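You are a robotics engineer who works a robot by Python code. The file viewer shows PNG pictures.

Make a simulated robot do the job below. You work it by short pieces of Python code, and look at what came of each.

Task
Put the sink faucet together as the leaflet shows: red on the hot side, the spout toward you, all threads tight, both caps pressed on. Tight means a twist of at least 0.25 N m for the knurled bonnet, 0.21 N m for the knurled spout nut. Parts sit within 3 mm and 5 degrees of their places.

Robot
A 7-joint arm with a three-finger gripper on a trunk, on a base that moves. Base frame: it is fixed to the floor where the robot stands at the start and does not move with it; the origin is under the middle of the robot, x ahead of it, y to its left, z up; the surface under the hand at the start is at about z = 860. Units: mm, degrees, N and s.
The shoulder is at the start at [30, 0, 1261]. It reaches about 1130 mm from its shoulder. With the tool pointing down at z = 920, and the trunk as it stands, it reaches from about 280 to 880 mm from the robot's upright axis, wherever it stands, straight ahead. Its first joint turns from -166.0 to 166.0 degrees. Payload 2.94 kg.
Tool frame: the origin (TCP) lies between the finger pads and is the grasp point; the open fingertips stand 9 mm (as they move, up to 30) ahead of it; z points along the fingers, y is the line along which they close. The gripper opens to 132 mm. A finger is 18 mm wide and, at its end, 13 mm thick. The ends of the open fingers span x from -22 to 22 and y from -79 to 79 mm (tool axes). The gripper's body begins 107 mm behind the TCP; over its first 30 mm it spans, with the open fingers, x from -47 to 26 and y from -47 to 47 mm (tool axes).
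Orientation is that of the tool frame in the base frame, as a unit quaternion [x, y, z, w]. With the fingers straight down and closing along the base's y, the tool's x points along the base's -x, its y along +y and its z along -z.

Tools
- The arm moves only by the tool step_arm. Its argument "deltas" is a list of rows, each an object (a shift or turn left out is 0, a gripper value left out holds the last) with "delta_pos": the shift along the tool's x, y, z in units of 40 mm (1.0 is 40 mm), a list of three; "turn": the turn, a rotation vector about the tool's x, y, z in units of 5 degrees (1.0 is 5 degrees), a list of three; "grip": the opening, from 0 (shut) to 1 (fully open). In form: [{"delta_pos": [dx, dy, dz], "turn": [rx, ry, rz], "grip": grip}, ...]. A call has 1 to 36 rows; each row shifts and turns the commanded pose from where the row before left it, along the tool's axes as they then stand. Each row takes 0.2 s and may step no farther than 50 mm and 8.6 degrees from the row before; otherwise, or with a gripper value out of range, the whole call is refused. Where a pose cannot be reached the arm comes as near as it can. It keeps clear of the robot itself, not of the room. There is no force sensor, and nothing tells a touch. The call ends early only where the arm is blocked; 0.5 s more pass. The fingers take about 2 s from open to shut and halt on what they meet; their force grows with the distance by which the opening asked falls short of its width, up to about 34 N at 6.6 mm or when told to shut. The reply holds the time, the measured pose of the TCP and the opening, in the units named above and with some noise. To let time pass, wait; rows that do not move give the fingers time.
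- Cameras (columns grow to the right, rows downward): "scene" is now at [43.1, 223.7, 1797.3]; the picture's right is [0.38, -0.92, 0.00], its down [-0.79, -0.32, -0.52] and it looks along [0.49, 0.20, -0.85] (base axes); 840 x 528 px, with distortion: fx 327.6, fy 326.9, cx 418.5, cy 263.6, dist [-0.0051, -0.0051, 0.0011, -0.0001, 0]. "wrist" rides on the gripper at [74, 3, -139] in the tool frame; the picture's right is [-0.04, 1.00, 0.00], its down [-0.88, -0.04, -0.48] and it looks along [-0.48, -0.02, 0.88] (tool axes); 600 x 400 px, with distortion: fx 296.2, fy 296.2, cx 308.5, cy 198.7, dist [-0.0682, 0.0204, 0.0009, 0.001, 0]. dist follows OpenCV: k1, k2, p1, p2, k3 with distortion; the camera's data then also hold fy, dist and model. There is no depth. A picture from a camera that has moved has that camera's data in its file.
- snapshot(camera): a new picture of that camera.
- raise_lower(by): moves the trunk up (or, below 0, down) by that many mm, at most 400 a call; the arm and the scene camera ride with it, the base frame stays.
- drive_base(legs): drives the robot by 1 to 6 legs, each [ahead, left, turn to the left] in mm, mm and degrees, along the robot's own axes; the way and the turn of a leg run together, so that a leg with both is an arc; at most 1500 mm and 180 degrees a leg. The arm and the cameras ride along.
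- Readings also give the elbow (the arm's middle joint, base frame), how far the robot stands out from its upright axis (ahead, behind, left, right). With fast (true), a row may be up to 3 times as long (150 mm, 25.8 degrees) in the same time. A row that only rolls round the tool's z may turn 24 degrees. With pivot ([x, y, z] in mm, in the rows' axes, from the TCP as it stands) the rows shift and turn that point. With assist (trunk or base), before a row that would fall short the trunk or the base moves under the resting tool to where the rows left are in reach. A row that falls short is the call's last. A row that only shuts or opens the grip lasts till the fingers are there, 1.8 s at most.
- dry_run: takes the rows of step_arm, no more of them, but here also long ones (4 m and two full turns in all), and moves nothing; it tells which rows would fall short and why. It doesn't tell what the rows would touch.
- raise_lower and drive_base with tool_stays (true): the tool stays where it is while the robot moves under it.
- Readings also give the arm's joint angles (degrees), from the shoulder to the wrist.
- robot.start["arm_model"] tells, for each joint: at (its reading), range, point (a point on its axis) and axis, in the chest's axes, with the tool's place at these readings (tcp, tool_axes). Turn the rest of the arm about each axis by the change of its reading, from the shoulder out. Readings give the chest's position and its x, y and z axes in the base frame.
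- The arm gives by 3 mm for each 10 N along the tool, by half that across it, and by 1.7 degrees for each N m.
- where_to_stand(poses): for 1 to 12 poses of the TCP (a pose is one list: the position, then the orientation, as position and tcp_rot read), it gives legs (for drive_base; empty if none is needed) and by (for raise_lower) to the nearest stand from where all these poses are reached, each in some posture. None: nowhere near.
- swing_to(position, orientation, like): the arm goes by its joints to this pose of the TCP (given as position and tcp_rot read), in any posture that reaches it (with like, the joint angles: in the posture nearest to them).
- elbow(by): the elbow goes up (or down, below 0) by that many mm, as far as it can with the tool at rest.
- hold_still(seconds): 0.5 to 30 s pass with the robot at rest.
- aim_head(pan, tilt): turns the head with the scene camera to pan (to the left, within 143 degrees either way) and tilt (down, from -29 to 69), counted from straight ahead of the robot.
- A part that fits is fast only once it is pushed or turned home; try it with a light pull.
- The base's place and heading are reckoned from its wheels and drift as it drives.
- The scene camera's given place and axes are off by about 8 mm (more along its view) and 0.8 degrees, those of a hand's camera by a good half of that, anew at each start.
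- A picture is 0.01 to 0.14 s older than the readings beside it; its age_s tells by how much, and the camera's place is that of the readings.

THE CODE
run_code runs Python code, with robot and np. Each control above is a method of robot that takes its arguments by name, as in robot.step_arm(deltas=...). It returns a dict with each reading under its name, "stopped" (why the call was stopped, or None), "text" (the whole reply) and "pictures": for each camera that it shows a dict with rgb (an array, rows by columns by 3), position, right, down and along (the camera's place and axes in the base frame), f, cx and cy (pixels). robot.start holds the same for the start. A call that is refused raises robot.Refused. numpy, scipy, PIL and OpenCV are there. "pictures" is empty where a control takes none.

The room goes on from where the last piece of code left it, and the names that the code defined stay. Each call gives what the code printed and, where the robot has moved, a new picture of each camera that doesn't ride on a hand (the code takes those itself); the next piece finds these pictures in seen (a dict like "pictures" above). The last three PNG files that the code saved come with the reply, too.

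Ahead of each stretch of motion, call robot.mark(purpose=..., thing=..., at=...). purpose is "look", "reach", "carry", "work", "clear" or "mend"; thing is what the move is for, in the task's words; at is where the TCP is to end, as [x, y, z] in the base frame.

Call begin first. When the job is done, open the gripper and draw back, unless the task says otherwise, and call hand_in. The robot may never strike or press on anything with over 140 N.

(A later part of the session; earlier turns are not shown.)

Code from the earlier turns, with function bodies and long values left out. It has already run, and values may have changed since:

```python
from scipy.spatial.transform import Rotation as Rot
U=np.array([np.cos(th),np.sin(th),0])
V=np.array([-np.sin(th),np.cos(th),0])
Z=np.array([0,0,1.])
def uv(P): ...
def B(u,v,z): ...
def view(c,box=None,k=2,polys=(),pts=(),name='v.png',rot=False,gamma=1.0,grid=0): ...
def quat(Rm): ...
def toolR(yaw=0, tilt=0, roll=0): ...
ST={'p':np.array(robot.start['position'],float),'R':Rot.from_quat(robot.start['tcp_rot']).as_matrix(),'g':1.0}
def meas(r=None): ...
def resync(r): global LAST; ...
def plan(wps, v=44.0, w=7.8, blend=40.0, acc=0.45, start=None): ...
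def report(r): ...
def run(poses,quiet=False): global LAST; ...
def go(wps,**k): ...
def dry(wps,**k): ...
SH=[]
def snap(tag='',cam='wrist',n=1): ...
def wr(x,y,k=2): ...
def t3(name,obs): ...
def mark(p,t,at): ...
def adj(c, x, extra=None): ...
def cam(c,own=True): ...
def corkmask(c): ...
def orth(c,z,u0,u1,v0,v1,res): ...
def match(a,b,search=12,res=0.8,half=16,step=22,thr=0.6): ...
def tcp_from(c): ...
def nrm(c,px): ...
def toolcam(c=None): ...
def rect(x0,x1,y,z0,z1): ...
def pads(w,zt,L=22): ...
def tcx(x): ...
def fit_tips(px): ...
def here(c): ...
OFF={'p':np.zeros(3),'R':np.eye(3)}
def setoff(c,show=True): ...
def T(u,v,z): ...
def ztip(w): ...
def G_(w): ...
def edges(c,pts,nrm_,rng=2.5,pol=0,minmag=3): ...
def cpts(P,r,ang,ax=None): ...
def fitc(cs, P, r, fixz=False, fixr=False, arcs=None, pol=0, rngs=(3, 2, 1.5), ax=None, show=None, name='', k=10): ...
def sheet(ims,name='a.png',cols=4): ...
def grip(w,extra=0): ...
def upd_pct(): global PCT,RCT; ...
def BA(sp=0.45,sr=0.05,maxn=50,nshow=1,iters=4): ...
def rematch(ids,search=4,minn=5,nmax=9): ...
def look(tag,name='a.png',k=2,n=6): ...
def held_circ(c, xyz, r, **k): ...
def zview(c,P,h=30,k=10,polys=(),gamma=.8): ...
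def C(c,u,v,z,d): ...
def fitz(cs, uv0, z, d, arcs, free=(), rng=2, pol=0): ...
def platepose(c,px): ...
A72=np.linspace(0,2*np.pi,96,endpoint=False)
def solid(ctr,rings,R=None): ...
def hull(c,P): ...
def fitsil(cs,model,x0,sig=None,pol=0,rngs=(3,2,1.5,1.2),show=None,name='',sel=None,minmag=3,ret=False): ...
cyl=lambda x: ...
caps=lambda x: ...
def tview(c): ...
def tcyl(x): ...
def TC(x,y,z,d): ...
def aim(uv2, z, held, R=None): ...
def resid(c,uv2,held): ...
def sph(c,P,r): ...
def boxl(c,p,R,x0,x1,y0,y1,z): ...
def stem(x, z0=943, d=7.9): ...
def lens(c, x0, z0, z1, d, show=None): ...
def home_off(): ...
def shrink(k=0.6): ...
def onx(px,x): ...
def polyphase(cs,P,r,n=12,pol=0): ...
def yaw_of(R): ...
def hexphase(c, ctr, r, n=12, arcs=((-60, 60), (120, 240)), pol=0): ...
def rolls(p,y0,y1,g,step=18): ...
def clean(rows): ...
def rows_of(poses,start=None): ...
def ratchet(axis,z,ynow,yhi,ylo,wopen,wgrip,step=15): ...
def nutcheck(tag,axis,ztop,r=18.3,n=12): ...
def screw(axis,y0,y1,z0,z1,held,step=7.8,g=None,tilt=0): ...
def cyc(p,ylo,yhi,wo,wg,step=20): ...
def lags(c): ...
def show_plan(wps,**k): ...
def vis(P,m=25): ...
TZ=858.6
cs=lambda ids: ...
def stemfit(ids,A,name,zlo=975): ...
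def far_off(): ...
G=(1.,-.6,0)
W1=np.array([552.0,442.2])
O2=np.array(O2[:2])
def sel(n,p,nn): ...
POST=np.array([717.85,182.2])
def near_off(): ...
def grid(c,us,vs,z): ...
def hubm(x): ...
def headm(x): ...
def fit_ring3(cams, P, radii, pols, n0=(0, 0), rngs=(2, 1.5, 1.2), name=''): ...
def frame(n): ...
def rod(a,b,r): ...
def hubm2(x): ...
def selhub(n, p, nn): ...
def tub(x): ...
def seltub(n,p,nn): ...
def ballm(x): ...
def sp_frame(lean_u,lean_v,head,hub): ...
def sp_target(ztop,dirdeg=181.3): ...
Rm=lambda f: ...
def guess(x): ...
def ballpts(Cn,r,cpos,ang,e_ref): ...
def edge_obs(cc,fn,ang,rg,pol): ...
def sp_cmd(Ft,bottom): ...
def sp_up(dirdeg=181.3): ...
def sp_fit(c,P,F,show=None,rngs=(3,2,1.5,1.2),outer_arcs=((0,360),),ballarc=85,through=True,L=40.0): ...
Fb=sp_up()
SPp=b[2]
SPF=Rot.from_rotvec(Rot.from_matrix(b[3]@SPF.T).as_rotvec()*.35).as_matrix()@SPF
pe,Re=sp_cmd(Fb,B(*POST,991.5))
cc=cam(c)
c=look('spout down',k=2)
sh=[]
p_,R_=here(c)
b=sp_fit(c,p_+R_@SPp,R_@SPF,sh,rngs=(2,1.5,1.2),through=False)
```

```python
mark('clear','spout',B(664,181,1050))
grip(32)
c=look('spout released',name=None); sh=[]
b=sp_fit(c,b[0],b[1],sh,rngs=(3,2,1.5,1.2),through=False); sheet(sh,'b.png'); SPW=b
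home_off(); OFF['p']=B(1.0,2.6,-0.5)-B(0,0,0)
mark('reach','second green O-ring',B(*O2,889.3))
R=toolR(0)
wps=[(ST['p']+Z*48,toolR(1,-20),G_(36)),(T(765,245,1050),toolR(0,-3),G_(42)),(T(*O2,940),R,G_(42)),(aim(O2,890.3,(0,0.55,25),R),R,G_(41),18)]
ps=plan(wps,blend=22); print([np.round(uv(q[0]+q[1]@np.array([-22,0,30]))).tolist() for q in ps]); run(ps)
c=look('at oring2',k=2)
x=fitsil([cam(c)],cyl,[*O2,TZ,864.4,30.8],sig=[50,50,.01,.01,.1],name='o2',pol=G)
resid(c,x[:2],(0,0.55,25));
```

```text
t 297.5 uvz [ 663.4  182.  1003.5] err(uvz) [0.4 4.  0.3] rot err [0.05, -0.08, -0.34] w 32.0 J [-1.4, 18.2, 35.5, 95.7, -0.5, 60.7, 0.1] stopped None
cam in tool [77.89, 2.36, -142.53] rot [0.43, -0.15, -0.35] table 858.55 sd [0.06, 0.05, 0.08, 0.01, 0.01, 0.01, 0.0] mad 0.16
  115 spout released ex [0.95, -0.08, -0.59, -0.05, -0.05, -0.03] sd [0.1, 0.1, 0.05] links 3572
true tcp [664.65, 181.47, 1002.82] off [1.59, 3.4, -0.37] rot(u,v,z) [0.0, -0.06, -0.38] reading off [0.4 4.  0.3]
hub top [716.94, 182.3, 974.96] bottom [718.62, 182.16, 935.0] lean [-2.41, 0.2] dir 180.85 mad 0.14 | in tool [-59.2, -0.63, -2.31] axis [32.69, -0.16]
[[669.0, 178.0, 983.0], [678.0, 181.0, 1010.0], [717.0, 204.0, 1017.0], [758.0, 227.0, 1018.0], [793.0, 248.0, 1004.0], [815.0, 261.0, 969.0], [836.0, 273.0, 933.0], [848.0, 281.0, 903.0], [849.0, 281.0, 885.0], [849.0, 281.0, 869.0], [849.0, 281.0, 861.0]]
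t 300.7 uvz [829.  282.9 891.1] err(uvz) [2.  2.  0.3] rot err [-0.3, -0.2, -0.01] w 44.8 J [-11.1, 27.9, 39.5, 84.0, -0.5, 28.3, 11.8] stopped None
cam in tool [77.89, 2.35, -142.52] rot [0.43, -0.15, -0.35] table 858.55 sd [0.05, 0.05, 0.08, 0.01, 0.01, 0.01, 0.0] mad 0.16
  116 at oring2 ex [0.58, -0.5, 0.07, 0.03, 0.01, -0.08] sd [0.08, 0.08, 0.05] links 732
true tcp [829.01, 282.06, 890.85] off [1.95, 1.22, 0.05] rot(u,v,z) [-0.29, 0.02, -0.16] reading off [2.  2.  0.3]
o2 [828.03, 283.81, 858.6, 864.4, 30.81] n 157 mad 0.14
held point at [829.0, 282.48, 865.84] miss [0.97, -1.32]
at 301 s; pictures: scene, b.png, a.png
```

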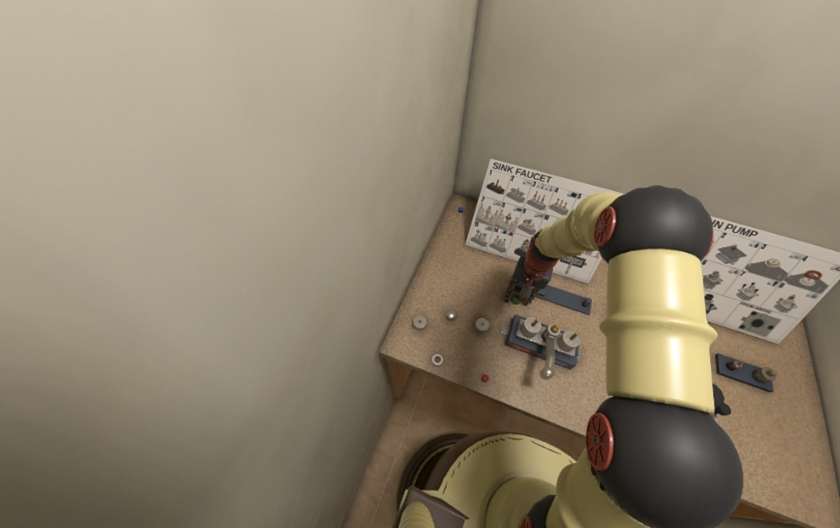

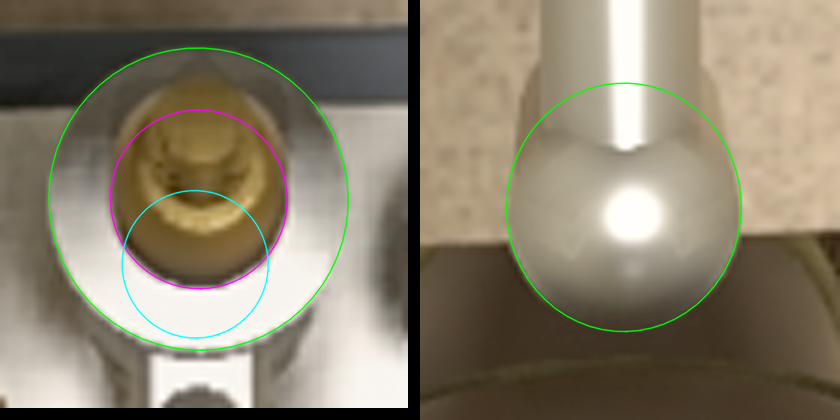

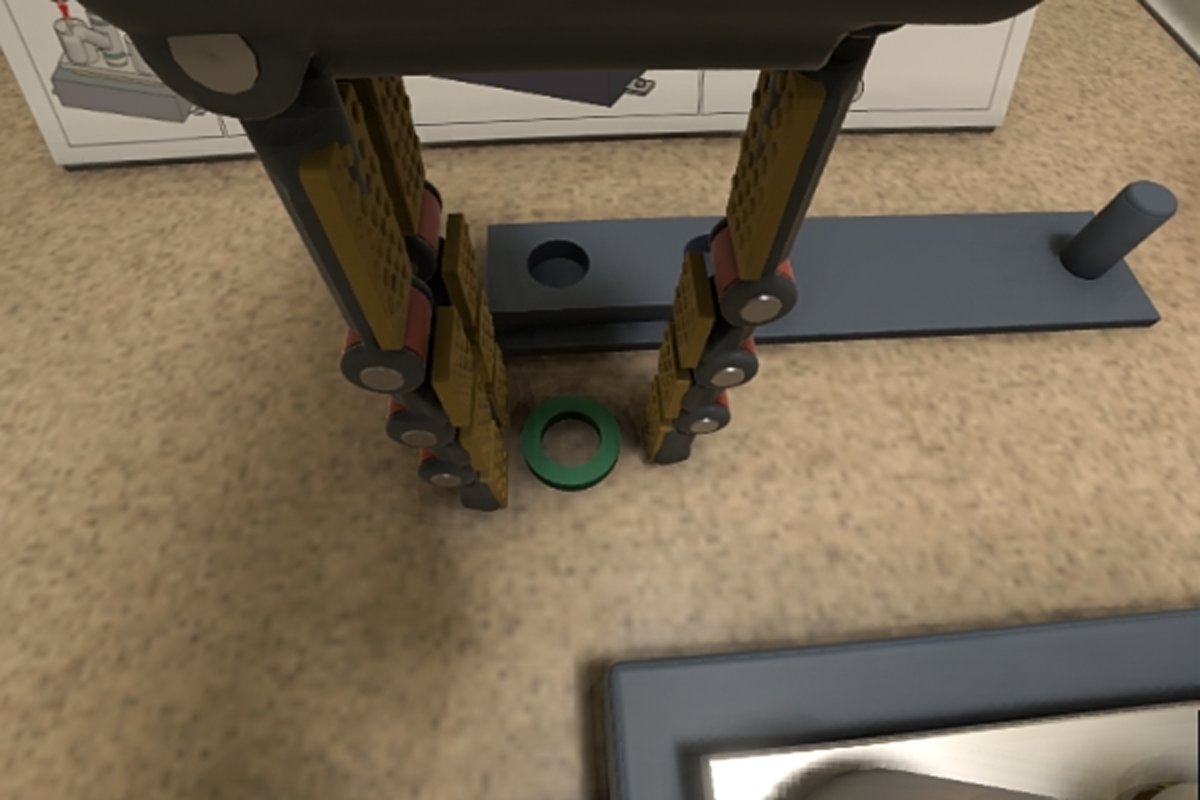

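```python
pp=aim(O2,889.2,(0,0.55,25))
run([(pp,ST['R'],G_(36)),(pp,ST['R'],G_(25.5))])
c=look('oring2 held',name=None)
zt=here(c)[0][2]-864.3
sh=[]
x=fitsil([tview(c)],tcyl,[0,0.6,zt,zt+5.7,30.8],sig=[5,5,.05,.05,.2],show=sh,name='sil',pol=G)
H=np.array([x[0]*.3,0.55,zt])
near_off(); OFF['p']=B(0.7,2.6,-0.2)-B(0,0,0)
mark('carry','second green O-ring onto the post',B(*POST,1006))
R=toolR(1); p0=ST['p'].copy()
wps=[(p0+Z*45,R,None),(T(780,232,1050),R,None),(aim(POST,1050,H,R),R,None),(aim(POST,1024,H,R),R,None,16)]
ps=plan(wps,blend=18); run(ps)
c=look('oring2 over post',k=2)
x=fitsil([tview(c)],tcyl,[*H[:2],zt,zt+5.7,30.8],sig=[5,5,.05,.05,.2],show=sh,name='sil',pol=G)
resid(c,POST,[x[0],x[1],zt]); sheet(sh,'b.png')
```

```text
t 302.3 uvz [828.4 284.1 890.2] err(uvz) [2.3 1.8 1. ] rot err [-0.13, -0.39, -0.27] w 30.4 J [-11.4, 27.9, 39.7, 84.1, -0.7, 27.8, 12.2] stopped None
cam in tool [77.9, 2.35, -142.53] rot [0.43, -0.15, -0.35] table 858.55 sd [0.05, 0.05, 0.08, 0.01, 0.01, 0.01, 0.0] mad 0.16
  117 oring2 held ex [-0.37, -0.67, -0.52, -0.02, -0.04, 0.05] sd [0.08, 0.08, 0.05] links 1023
true tcp [828.37, 283.48, 890.06] off [2.26, 1.21, 0.9] rot(u,v,z) [-0.33, -0.3, -0.19] reading off [2.3 1.8 1. ]
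sil [-0.29, 0.64, 25.76, 31.46, 31.02] n 156 mad 0.16
t 304.6 uvz [ 719.   181.7 1024.2] err(uvz) [1.9 2.5 0. ] rot err [-0.19, -0.17, -0.29] w 30.4 J [-1.1, 2.0, 39.8, 106.3, -0.2, 31.6, 0.7] stopped None
cam in tool [77.89, 2.35, -142.52] rot [0.43, -0.15, -0.35] table 858.55 sd [0.05, 0.05, 0.08, 0.01, 0.01, 0.01, 0.0] mad 0.16
  118 oring2 over post ex [0.19, 0.17, -0.34, -0.02, -0.02, -0.02] sd [0.09, 0.1, 0.06] links 1150
true tcp [719.3, 182.18, 1024.09] off [2.22, 3.05, -0.11] rot(u,v,z) [-0.22, -0.05, -0.34] reading off [1.9 2.5 0. ]
sil [-0.22, 0.71, 25.76, 31.46, 30.83] n 151 mad 0.14
held point at [719.53, 182.79, 998.33] miss [1.68, 0.59]
at 305 s; pictures: scene, a.png, b.png
```

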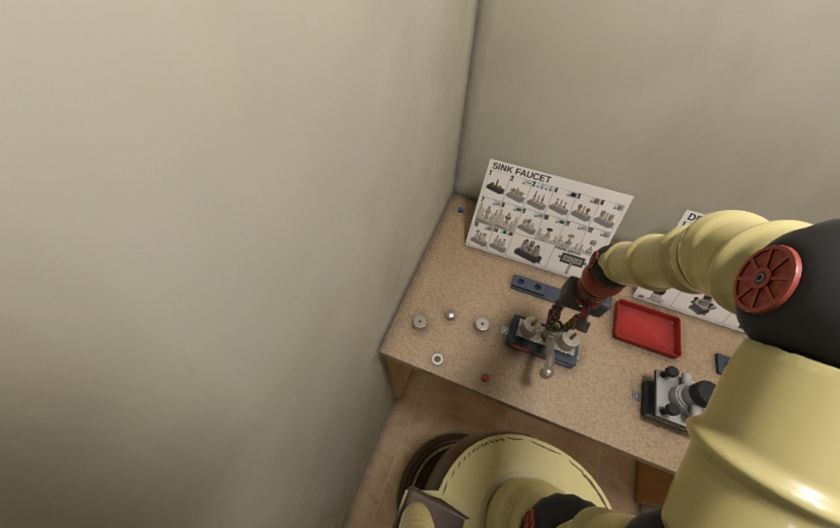

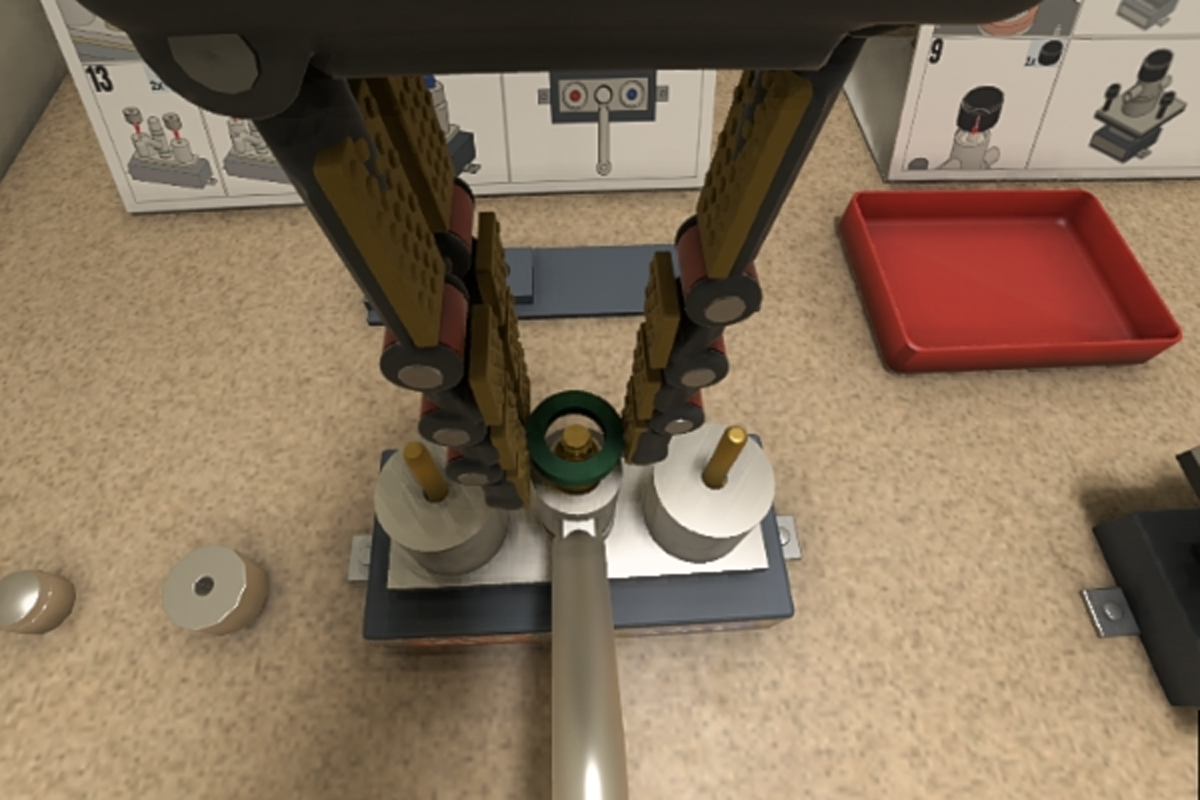

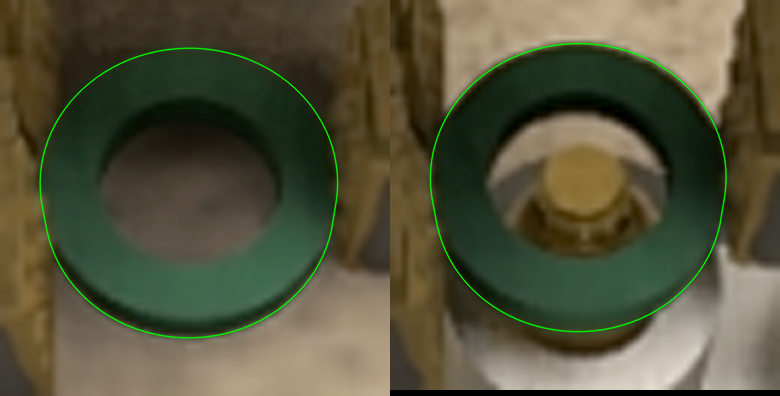

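```python
H=np.array([-0.2,0.7,25.76]); shrink(0.85)
go([(aim(POST,1022,H),None,None,3),(aim(POST,1007.0,H),None,None,6)],blend=1)
c=look('oring2 down',name=None); sh=[]
x=fitsil([tview(c)],tcyl,[*H[:2],zt,zt+5.7,30.8],sig=[5,5,.05,.05,.2],show=sh,name='sil',pol=G)
resid(c,POST,H); view(c,(220,90,410,260),5,name='a.png',rot=True,gamma=.7);
```

```text
t 305.8 uvz [ 717.2  182.2 1008.3] err(uvz) [1.6 3.6 1.1] rot err [-0.22, -0.06, -0.29] w 30.4 J [-1.2, 3.3, 40.9, 106.0, -0.3, 29.7, 0.8] stopped None
cam in tool [77.89, 2.35, -142.52] rot [0.43, -0.15, -0.35] table 858.55 sd [0.05, 0.05, 0.08, 0.01, 0.01, 0.01, 0.0] mad 0.16
  119 oring2 down ex [-0.2, 0.52, 0.14, 0.01, -0.08, -0.06] sd [0.09, 0.09, 0.06] links 1605
true tcp [717.61, 182.27, 1007.9] off [1.95, 3.67, 0.74] rot(u,v,z) [-0.22, -0.01, -0.35] reading off [1.6 3.6 1.1]
sil [-0.19, 0.76, 25.76, 31.46, 30.85] n 152 mad 0.11
held point at [717.81, 182.87, 982.13] miss [-0.04, 0.67]
at 306 s; pictures: scene, a.png
```

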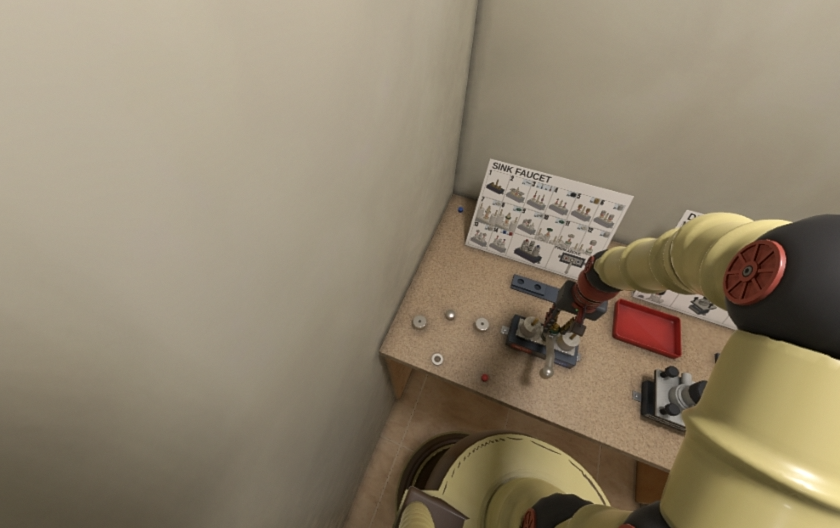

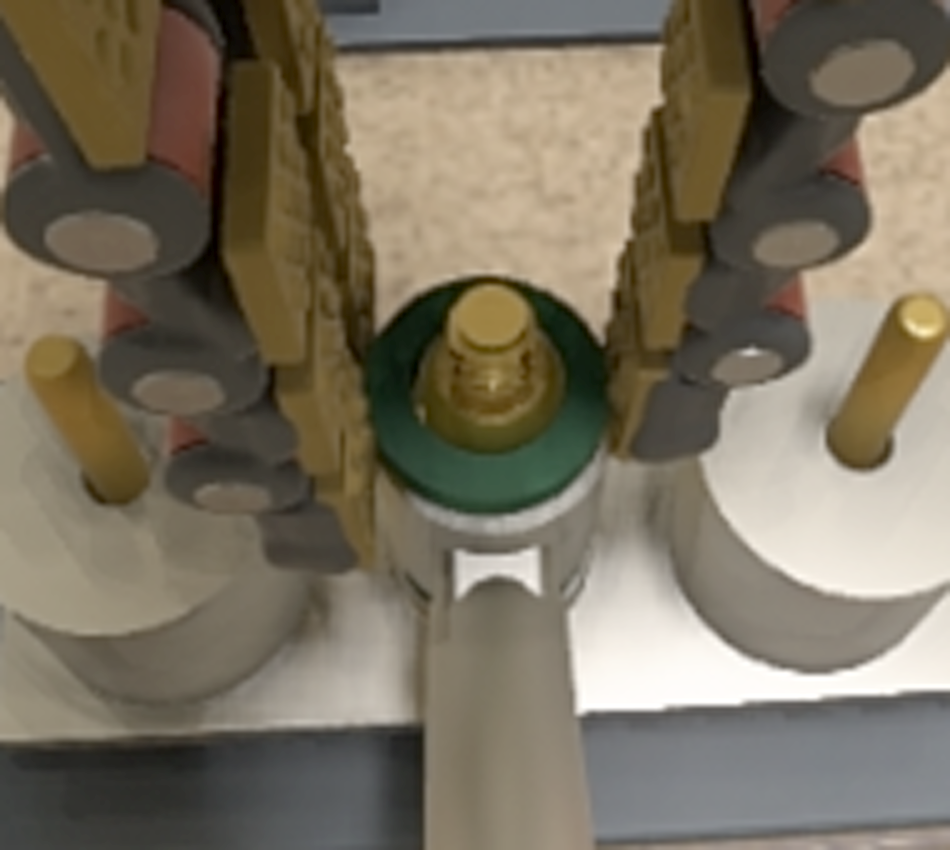

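```python
mark('clear','second green O-ring',B(*POST,1048))
grip(39)
c=look('oring2 released',name=None)
x=fitsil([cam(c)],cyl,[*POST,975.3,981,30.8],sig=[5,5,3,3,.1],name='ring on post',pol=G)
view(c,(220,90,410,260),4,name='b.png',rot=True,gamma=.7)
home_off(); OFF['p']=B(1.2,2.5,-0.5)-B(0,0,0)
mark('reach','second white washer',B(*W1,889.5))
R=toolR(0)
wps=[(ST['p']+Z*44,R,None),(T(655,282,1046),R,G_(44)),(T(*W1,935),R,None),(aim(W1,890.8,(0,0.6,25),R),R,None,18)]
dry(wps,blend=20); go(wps,blend=20)
c=look('at washer1',k=2)
P,r=fitc([cam(c)],B(*W1,866.5),16,pol=-1,fixz=True,name='w1')
resid(c,uv(P)[:2],(0,0.6,25));
```

```text
t 306.6 uvz [ 717.7  180.8 1007.5] err(uvz) [2.  2.2 0.3] rot err [-0.11, -0.03, -0.29] w 39.3 J [-1.1, 3.3, 40.9, 106.0, -0.3, 29.6, 0.8] stopped None
cam in tool [77.89, 2.36, -142.52] rot [0.43, -0.15, -0.35] table 858.55 sd [0.05, 0.05, 0.08, 0.01, 0.01, 0.01, 0.0] mad 0.16
  120 oring2 released ex [-0.16, 0.28, 0.48, -0.08, -0.03, -0.0] sd [0.09, 0.09, 0.06] links 1992
true tcp [717.02, 181.59, 1007.28] off [1.35, 2.99, 0.13] rot(u,v,z) [-0.26, 0.03, -0.34] reading off [2.  2.2 0.3]
ring on post [716.9, 182.27, 975.6, 981.22, 30.8] n 158 mad 0.12
13 rows; every row is in reach
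t 309.7 uvz [551.  442.3 889.3] err(uvz) [ 0.2  3.2 -2. ] rot err [0.06, -0.22, -0.27] w 43.4 J [-44.1, 9.5, 51.3, 106.5, -1.1, 12.3, 45.6] stopped None
cam in tool [77.89, 2.36, -142.54] rot [0.43, -0.15, -0.35] table 858.55 sd [0.05, 0.05, 0.08, 0.0, 0.01, 0.01, 0.0] mad 0.16
  121 at washer1 ex [0.65, 0.44, 0.51, -0.03, -0.04, -0.01] sd [0.11, 0.14, 0.09] links 318
true tcp [551.94, 442.38, 890.0] off [1.13, 3.2, -1.3] rot(u,v,z) [-0.14, -0.21, -0.28] reading off [ 0.2  3.2 -2. ]
w1 uvz [551.92, 442.38, 866.5] dia 31.97 n 74 mad 0.09
held point at [552.03, 442.91, 865.0] miss [0.11, 0.53]
at 310 s; pictures: scene, b.png, a.png
```

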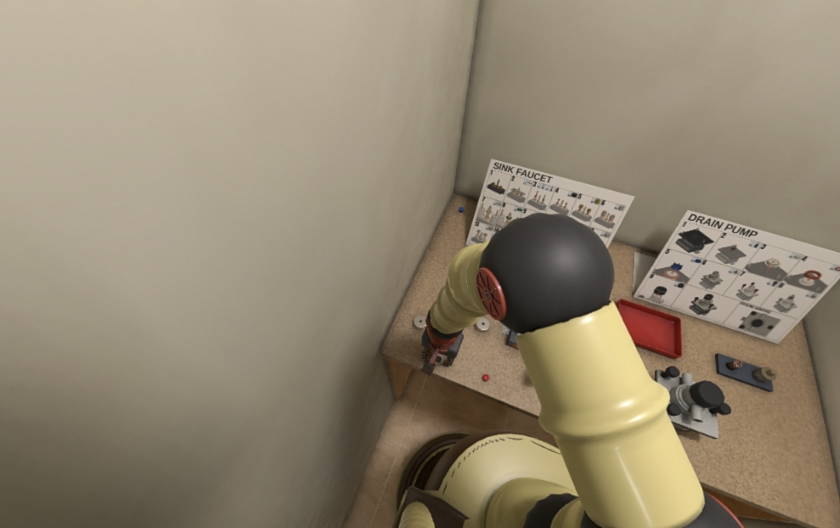

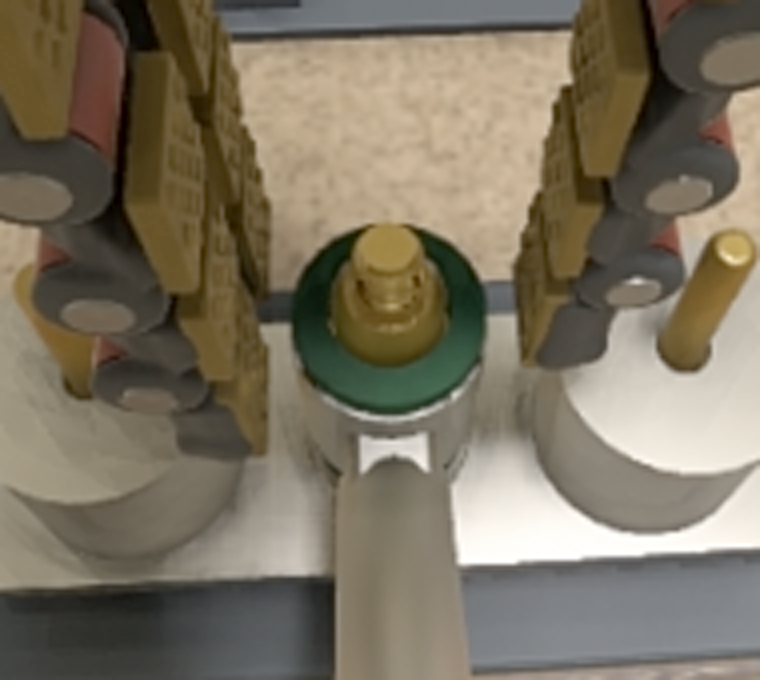

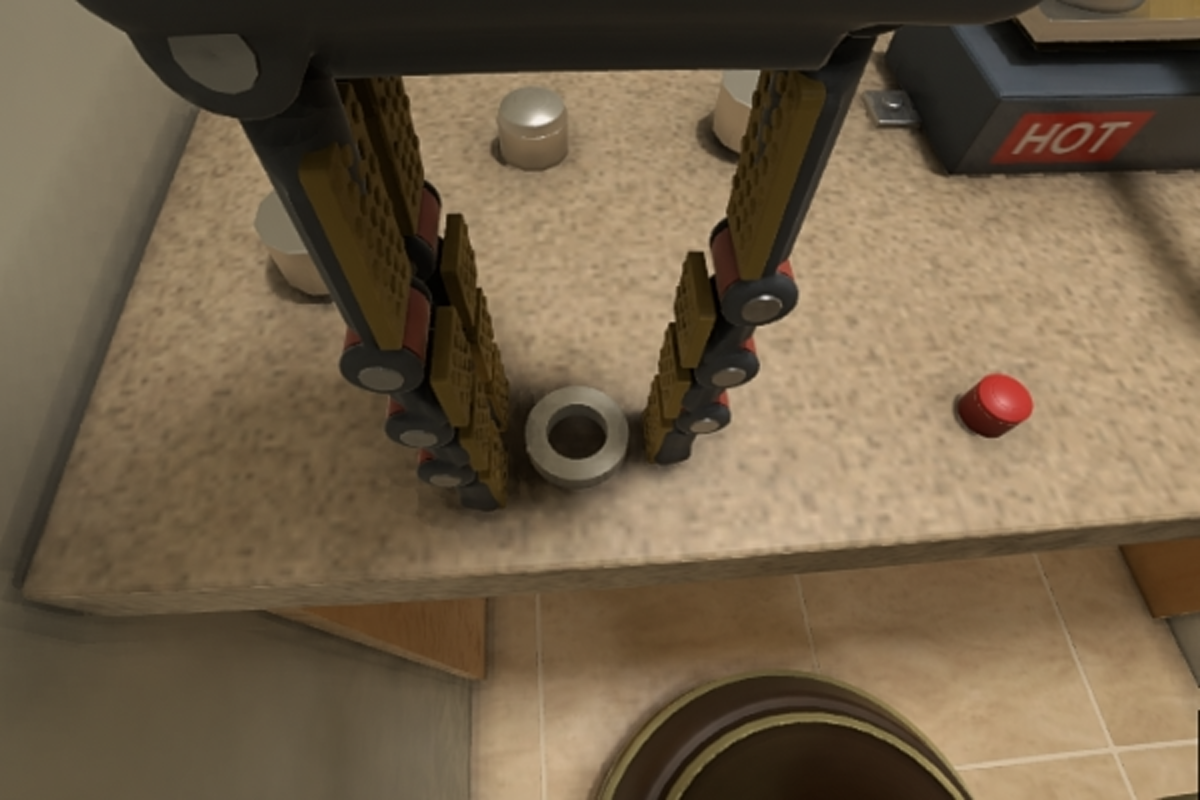

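```python
grip(26.5)
c=look('washer1 held',name=None)
zt=here(c)[0][2]-866.5; sh=[]
t,r=held_circ(c,(0,0.5,zt),16,fixz=True,show=sh,name='top',pol=-1)
H=np.array([t[0]*.2,0.7,zt])
near_off(); OFF['p']=B(1.0,2.4,0)-B(0,0,0)
mark('carry','second white washer onto the post',B(*POST,1013))
R=toolR(1); p0=ST['p'].copy()
wps=[(p0+Z*45,R,None),(T(660,275,1050),R,None),(aim(POST,1050,H,R),R,None),(aim(POST,1025,H,R),R,None,16)]
go(wps,blend=18)
c=look('washer1 over post',k=2)
t2,r2=held_circ(c,H,9.4,fixz=True,show=sh,name='hole',pol=1)
t,r=held_circ(c,t2,16,fixz=True,show=sh,name='top',rngs=(1.5,1.2))
resid(c,POST,t2); sheet(sh,'b.png')
```

```text
t 311.1 uvz [553.4 442.7 889.4] err(uvz) [ 2.6  3.6 -1.9] rot err [-0.08, -0.14, -0.27] w 31.1 J [-44.0, 9.6, 51.2, 106.4, -0.9, 12.5, 45.3] stopped None
cam in tool [77.89, 2.36, -142.54] rot [0.43, -0.15, -0.35] table 858.55 sd [0.05, 0.05, 0.08, 0.0, 0.01, 0.01, 0.0] mad 0.16
  122 washer1 held ex [-0.32, -0.76, -0.21, -0.0, -0.05, -0.02] sd [0.1, 0.13, 0.08] links 392
true tcp [552.68, 442.12, 889.76] off [1.87, 2.95, -1.54] rot(u,v,z) [-0.2, -0.08, -0.34] reading off [ 2.6  3.6 -1.9]
top uvz [552.19, 442.55, 866.5] dia 31.95 n 67 mad 0.13
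   tool [0.52, 0.5, 23.26]
t 313.9 uvz [ 717.8  182.4 1025.8] err(uvz) [0.9 3.2 0.8] rot err [-0.08, -0.14, -0.07] w 31.1 J [-1.1, 1.8, 39.5, 106.8, -0.3, 31.5, 0.6] stopped None
cam in tool [77.9, 2.36, -142.54] rot [0.43, -0.15, -0.35] table 858.55 sd [0.05, 0.05, 0.07, 0.0, 0.01, 0.01, 0.0] mad 0.16
  123 washer1 over post ex [-0.55, -0.23, -0.18, -0.02, -0.12, -0.1] sd [0.09, 0.09, 0.06] links 2584
true tcp [717.65, 181.7, 1025.97] off [0.67, 2.53, 0.97] rot(u,v,z) [-0.25, -0.15, -0.21] reading off [0.9 3.2 0.8]
hole uvz [717.33, 182.08, 1002.71] dia 18.85 n 74 mad 0.08
   tool [0.37, 0.48, 23.26]
top uvz [717.25, 182.1, 1002.71] dia 31.87 n 72 mad 0.12
   tool [0.45, 0.5, 23.26]
held point at [717.33, 182.08, 1002.71] miss [-0.52, -0.12]
at 314 s; pictures: scene, a.png, b.png
```

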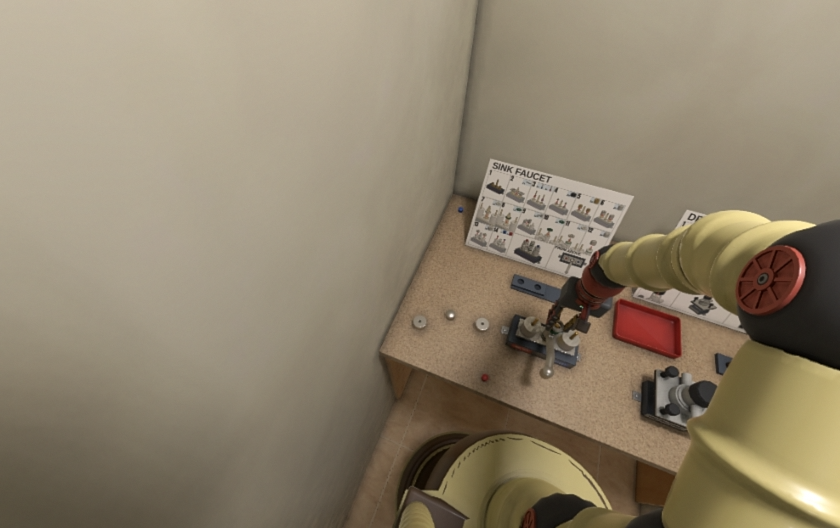

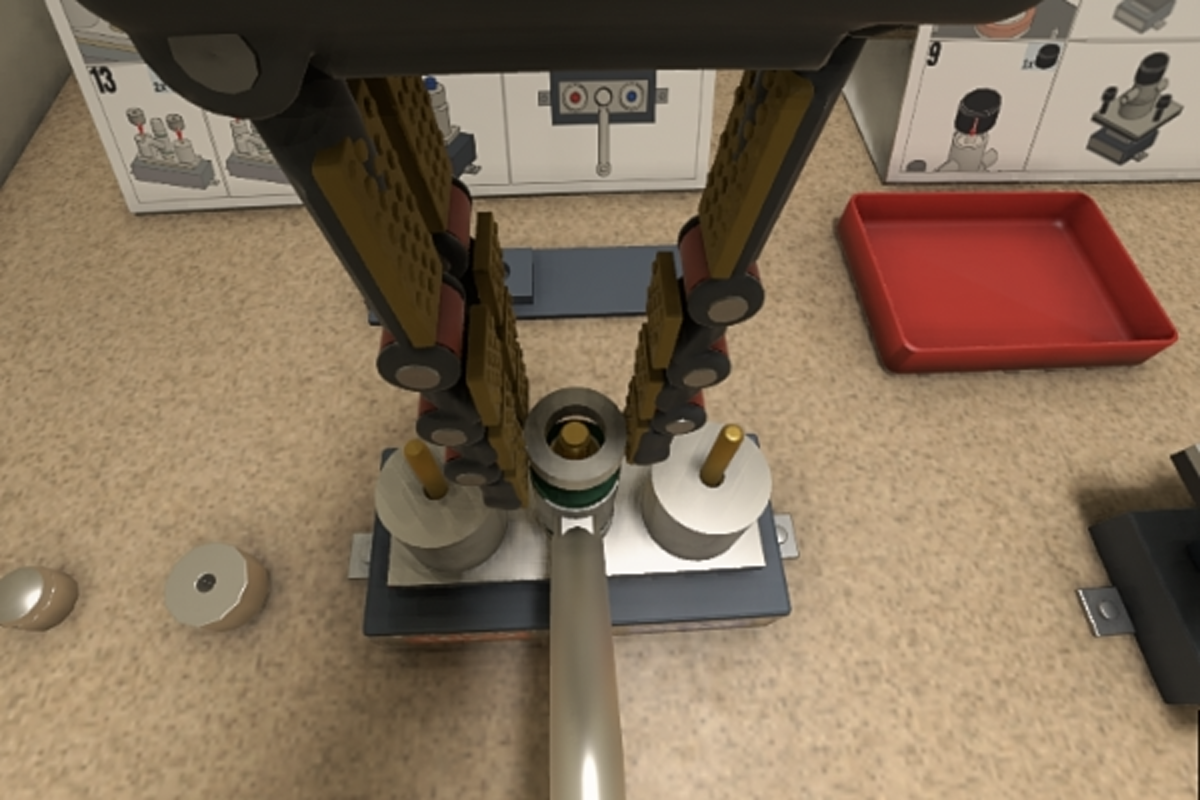

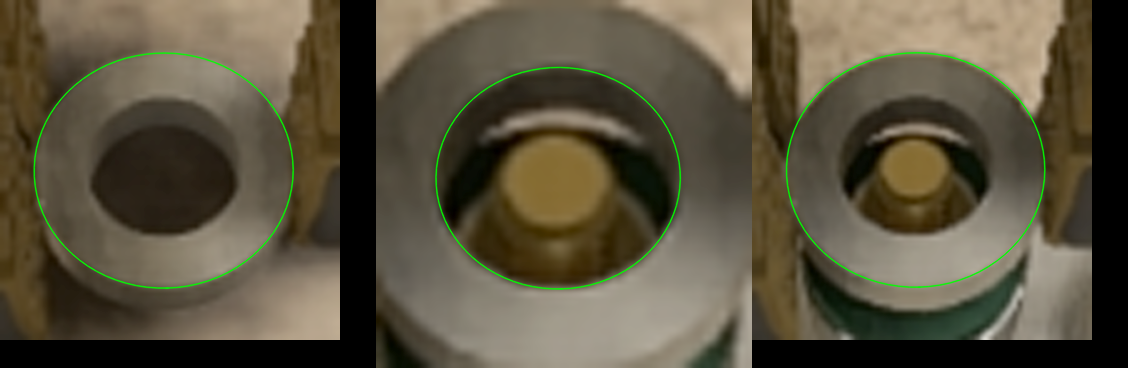

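```python
H=np.array([0.4,0.5,23.26]); shrink(0.9)
go([(aim(POST,1012.0,H),None,None,6)])
c=look('washer1 down',name=None); sh=[]
t,r=held_circ(c,H,16,fixz=True,show=sh,name='top',rngs=(1.5,1.2))
resid(c,POST,H); view(c,(220,90,410,260),5,name='a.png',rot=True,gamma=.7)
# the nut, from stored views
sh=[]
for i in (88,121,123,42,111,93): sh.append(zview(cam(SH[i]),B(695,455,872),38,5))
sheet(sh,'b.png',3)
```

```text
t 315.0 uvz [ 717.9  180.5 1012.3] err(uvz) [0.4 1.2 1.1] rot err [0.06, -0.22, -0.07] w 31.1 J [-1.0, 3.1, 40.3, 106.3, -0.1, 29.9, 0.4] stopped None
cam in tool [77.89, 2.38, -142.54] rot [0.43, -0.15, -0.35] table 858.55 sd [0.05, 0.05, 0.07, 0.0, 0.01, 0.01, 0.0] mad 0.16
  124 washer1 down ex [-0.69, 0.44, 0.26, -0.04, -0.02, -0.13] sd [0.09, 0.08, 0.05] links 3058
true tcp [718.38, 181.3, 1012.4] off [0.84, 2.04, 1.24] rot(u,v,z) [-0.15, -0.22, -0.24] reading off [0.4 1.2 1.1]
top uvz [717.99, 181.78, 989.14] dia 31.89 n 74 mad 0.12
   tool [0.47, 0.55, 23.26]
held point at [718.06, 181.74, 989.14] miss [0.21, -0.46]
at 315 s; pictures: scene, a.png, b.png
```

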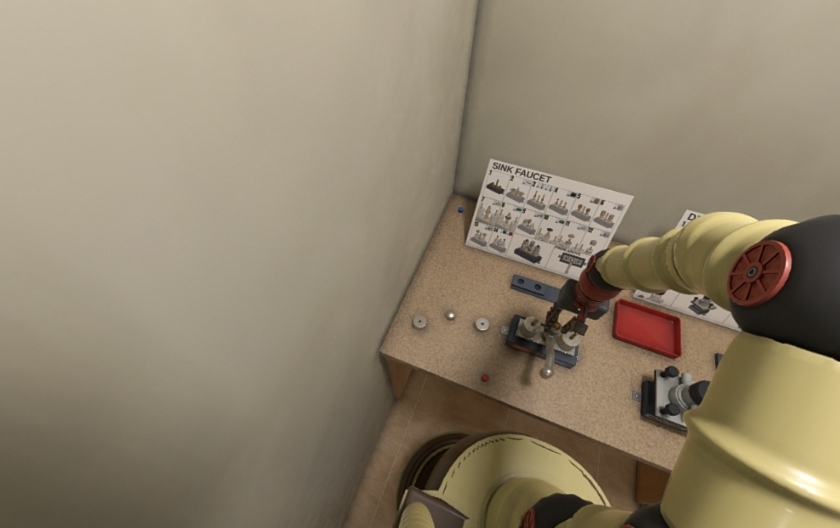

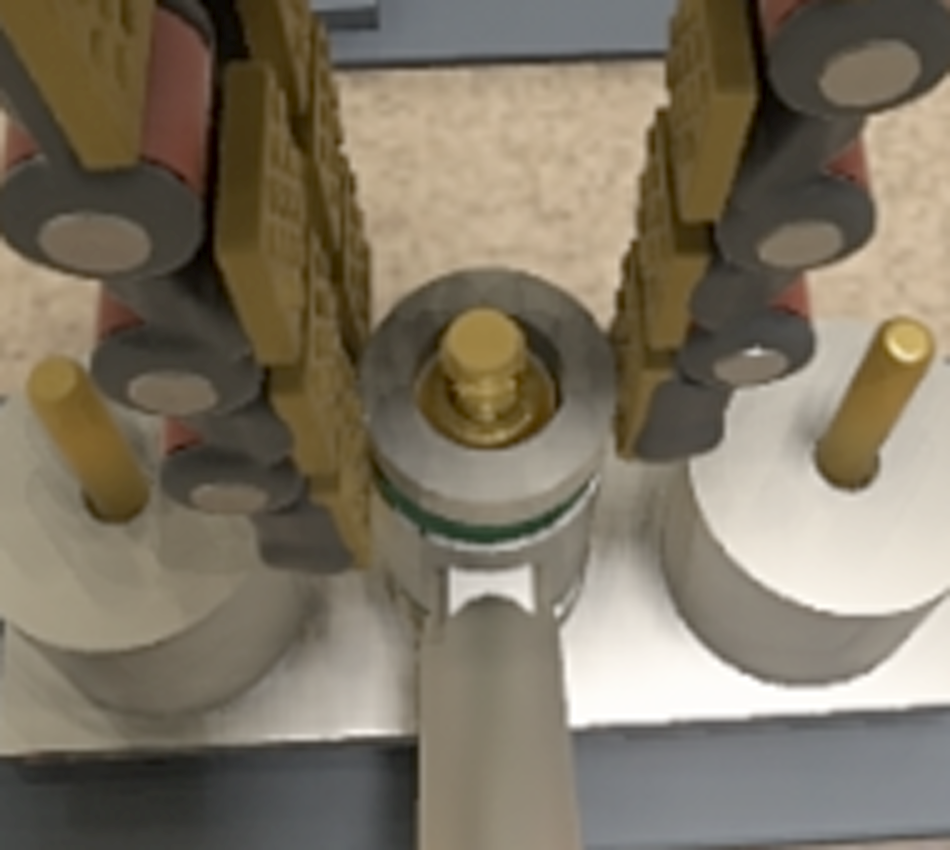

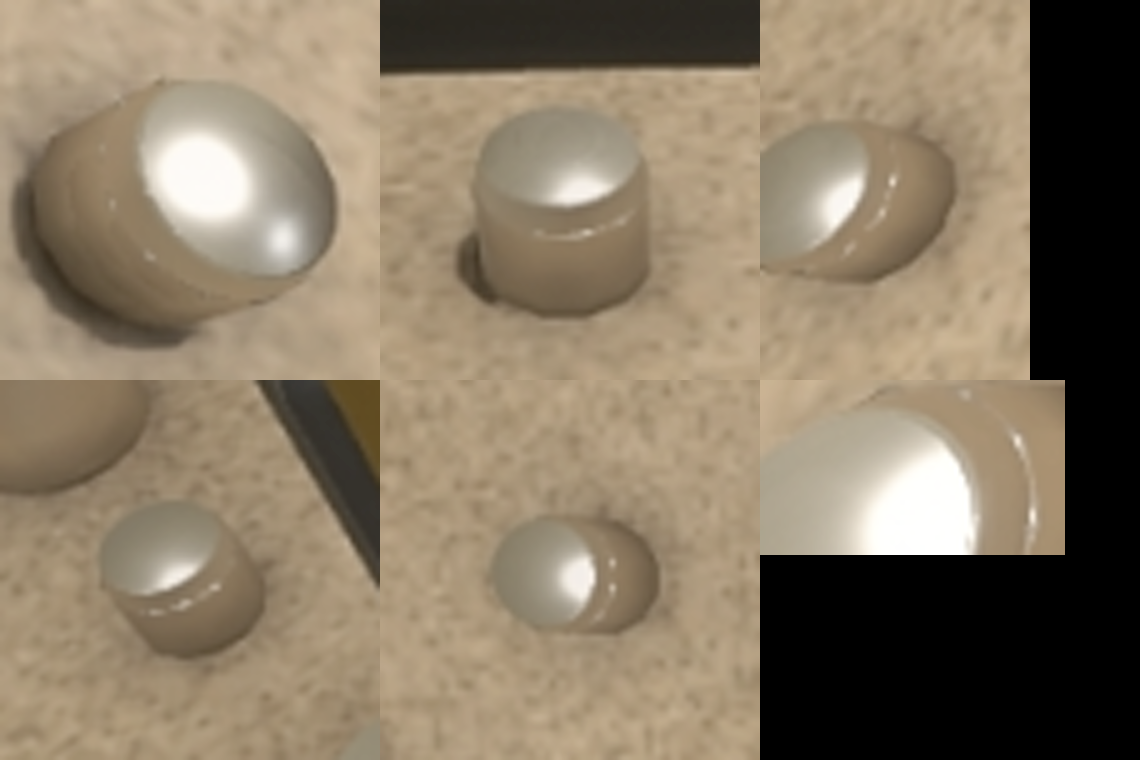

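```python
mark('clear','second white washer',B(*POST,1048))
grip(40)
c=look('washer1 released',name=None)
fitc([cam(c)],B(718,181.8,989),16,fixr=True,name='washer on post',rngs=(1.5,1.2))
def nutm(x):
    # u,v, flats, height of the 12-sided part, phase, top dia, its height, dome height
    a=np.radians(x[4]+30*np.arange(12)); R_=x[2]/2/np.cos(np.pi/12)
    P=[cpts(B(x[0],x[1],TZ),R_,a),cpts(B(x[0],x[1],TZ+x[3]),R_,a),cpts(B(x[0],x[1],TZ+x[6]),x[5]/2,A72)]
    for f in (.85,.7,.5,.3,.05): P.append(cpts(B(x[0],x[1],TZ+x[6]+x[7]*(1-f*f)),x[5]/2*f,A72))
    return np.vstack(P)
best=None
for ph in (0,10,20):
    sh=[]; xn=fitsil(cs([88,89,121,122,42,111,114,108]),nutm,[695,455,29,17,ph,27.5,22,4],sig=[9,9,3,2,30,2,3,3],show=sh,name='nut',rngs=(4,3,2,1.5,1.2))
sheet(sh,'a.png',4)
print(fitc(cs([88,121,42,111,114]),B(xn[0],xn[1],TZ+xn[6]),xn[5]/2,name='dome rim'))
```

```text
t 315.8 uvz [ 718.1  181.2 1010.3] err(uvz) [ 0.5  2.  -0.9] rot err [-0.05, -0.25, -0.07] w 40.2 J [-1.1, 3.1, 40.3, 106.3, -0.3, 29.9, 0.7] stopped None
cam in tool [77.89, 2.39, -142.55] rot [0.43, -0.15, -0.35] table 858.55 sd [0.05, 0.05, 0.07, 0.0, 0.01, 0.01, 0.0] mad 0.16
  125 washer1 released ex [-0.07, 0.15, 0.83, -0.03, -0.02, -0.08] sd [0.09, 0.08, 0.05] links 3242
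true tcp [718.56, 181.95, 1011.74] off [1.02, 2.69, 0.57] rot(u,v,z) [-0.22, -0.22, -0.23] reading off [ 0.5  2.  -0.9]
washer on post uvz [717.38, 182.03, 989.81] dia 32.0 n 71 mad 0.13
nut [692.8, 455.06, 29.07, 16.02, 14.03, 25.75, 20.9, 4.0] n 965 mad 0.13
nut [692.8, 455.06, 29.08, 16.03, 14.13, 25.74, 20.91, 4.0] n 965 mad 0.13
nut [692.8, 455.06, 29.08, 16.03, 14.5, 25.74, 20.91, 4.0] n 967 mad 0.13
dome rim uvz [692.68, 454.95, 879.64] dia 25.7 n 307 mad 0.2
(array([350.3, 751.1, 879.6]), np.float64(12.848318785425471))
at 316 s; pictures: scene, a.png
```

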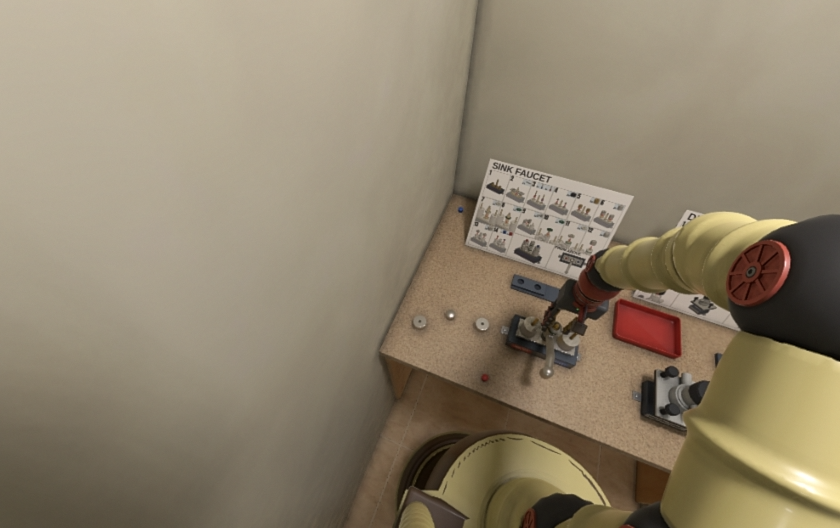

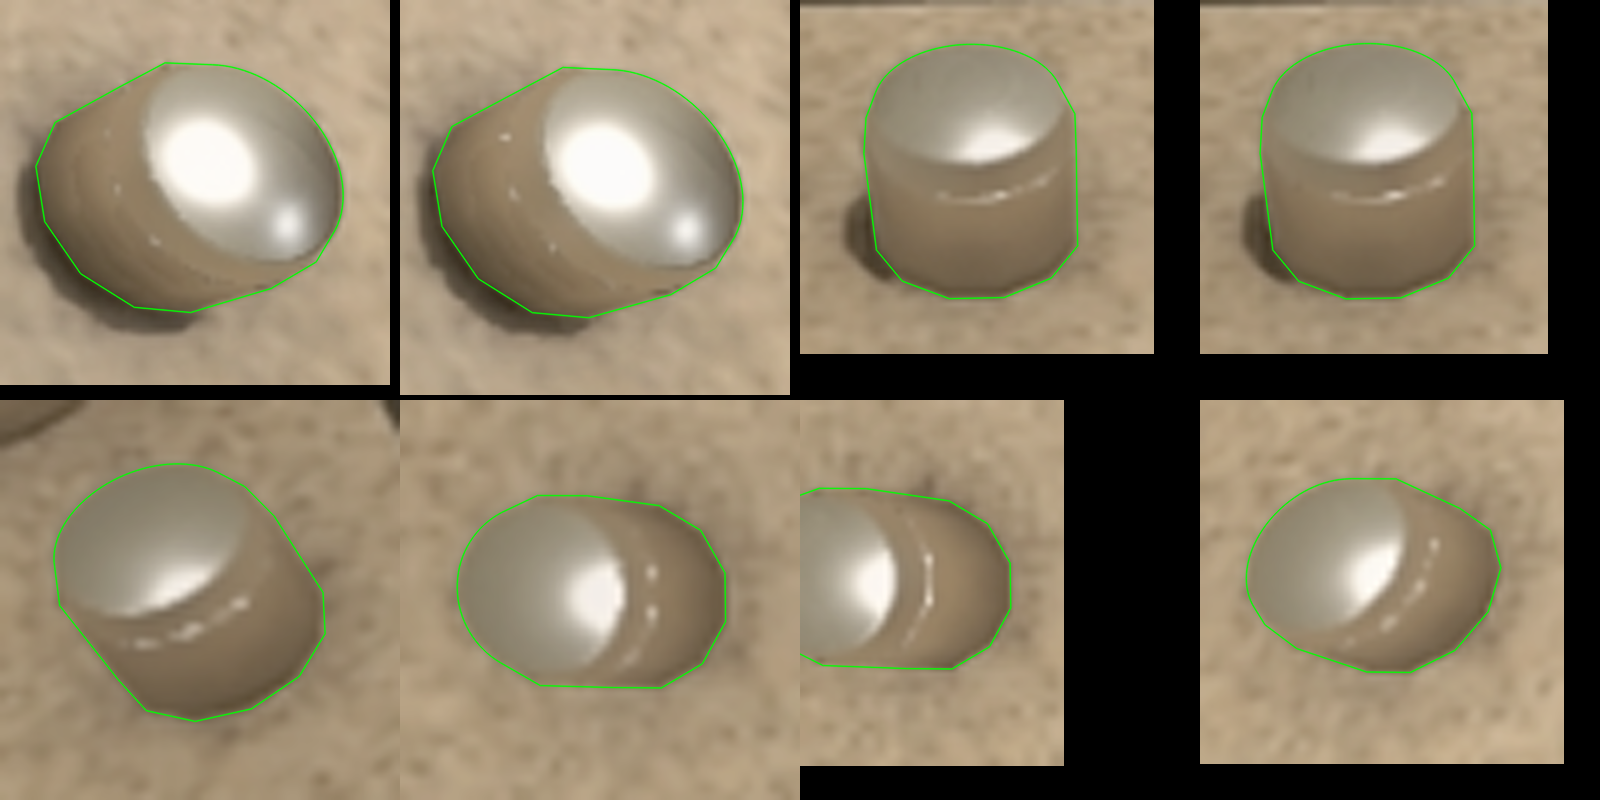

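```python
NUT=np.array([692.8,455.05]); NX=xn.copy()
home_off(); OFF['p']=B(1.3,2.4,-0.5)-B(0,0,0)
mark('reach','knurled spout nut',B(*NUT,891.6))
R=toolR(89.2)
wps=[(ST['p']+Z*40,toolR(6),None),(T(706,300,1046),toolR(40),None),(T(*NUT,935),R,None),(aim(NUT,891.8,(0,0.5,25),R),R,None,18)]
dry(wps,blend=20); go(wps,blend=20)
c=look('at nut',k=2); sh=[]
sg=[9,9,.01,.01,30,.01,.01,.01]
xx=fitsil([cam(c)],nutm,NX,sig=sg,show=sh,name='nut'); sheet(sh,'b.png')
resid(c,xx[:2],(0,0.5,25));
```

```text
16 rows; every row is in reach
t 319.5 uvz [695.  454.4 892.5] err(uvz) [3.  1.6 0.2] rot err [-0.21, -0.14, -0.23] w 40.2 J [-33.8, 21.4, 43.1, 92.3, -0.4, 23.0, -54.8] stopped None
cam in tool [77.87, 2.38, -142.55] rot [0.43, -0.15, -0.35] table 858.55 sd [0.05, 0.05, 0.07, 0.0, 0.01, 0.01, 0.0] mad 0.16
  126 at nut ex [-0.25, 0.47, -0.1, 0.02, 0.03, 0.04] sd [0.11, 0.11, 0.05] links 754
true tcp [694.48, 455.25, 893.02] off [2.46, 2.53, 0.72] rot(u,v,z) [-0.22, -0.02, -0.17] reading off [3.  1.6 0.2]
nut [692.77, 455.21, 29.08, 16.03, 14.28, 25.74, 20.91, 4.0] n 155 mad 0.13
held point at [693.98, 455.16, 868.02] miss [1.22, -0.05]
at 319 s; pictures: scene, a.png, b.png
```

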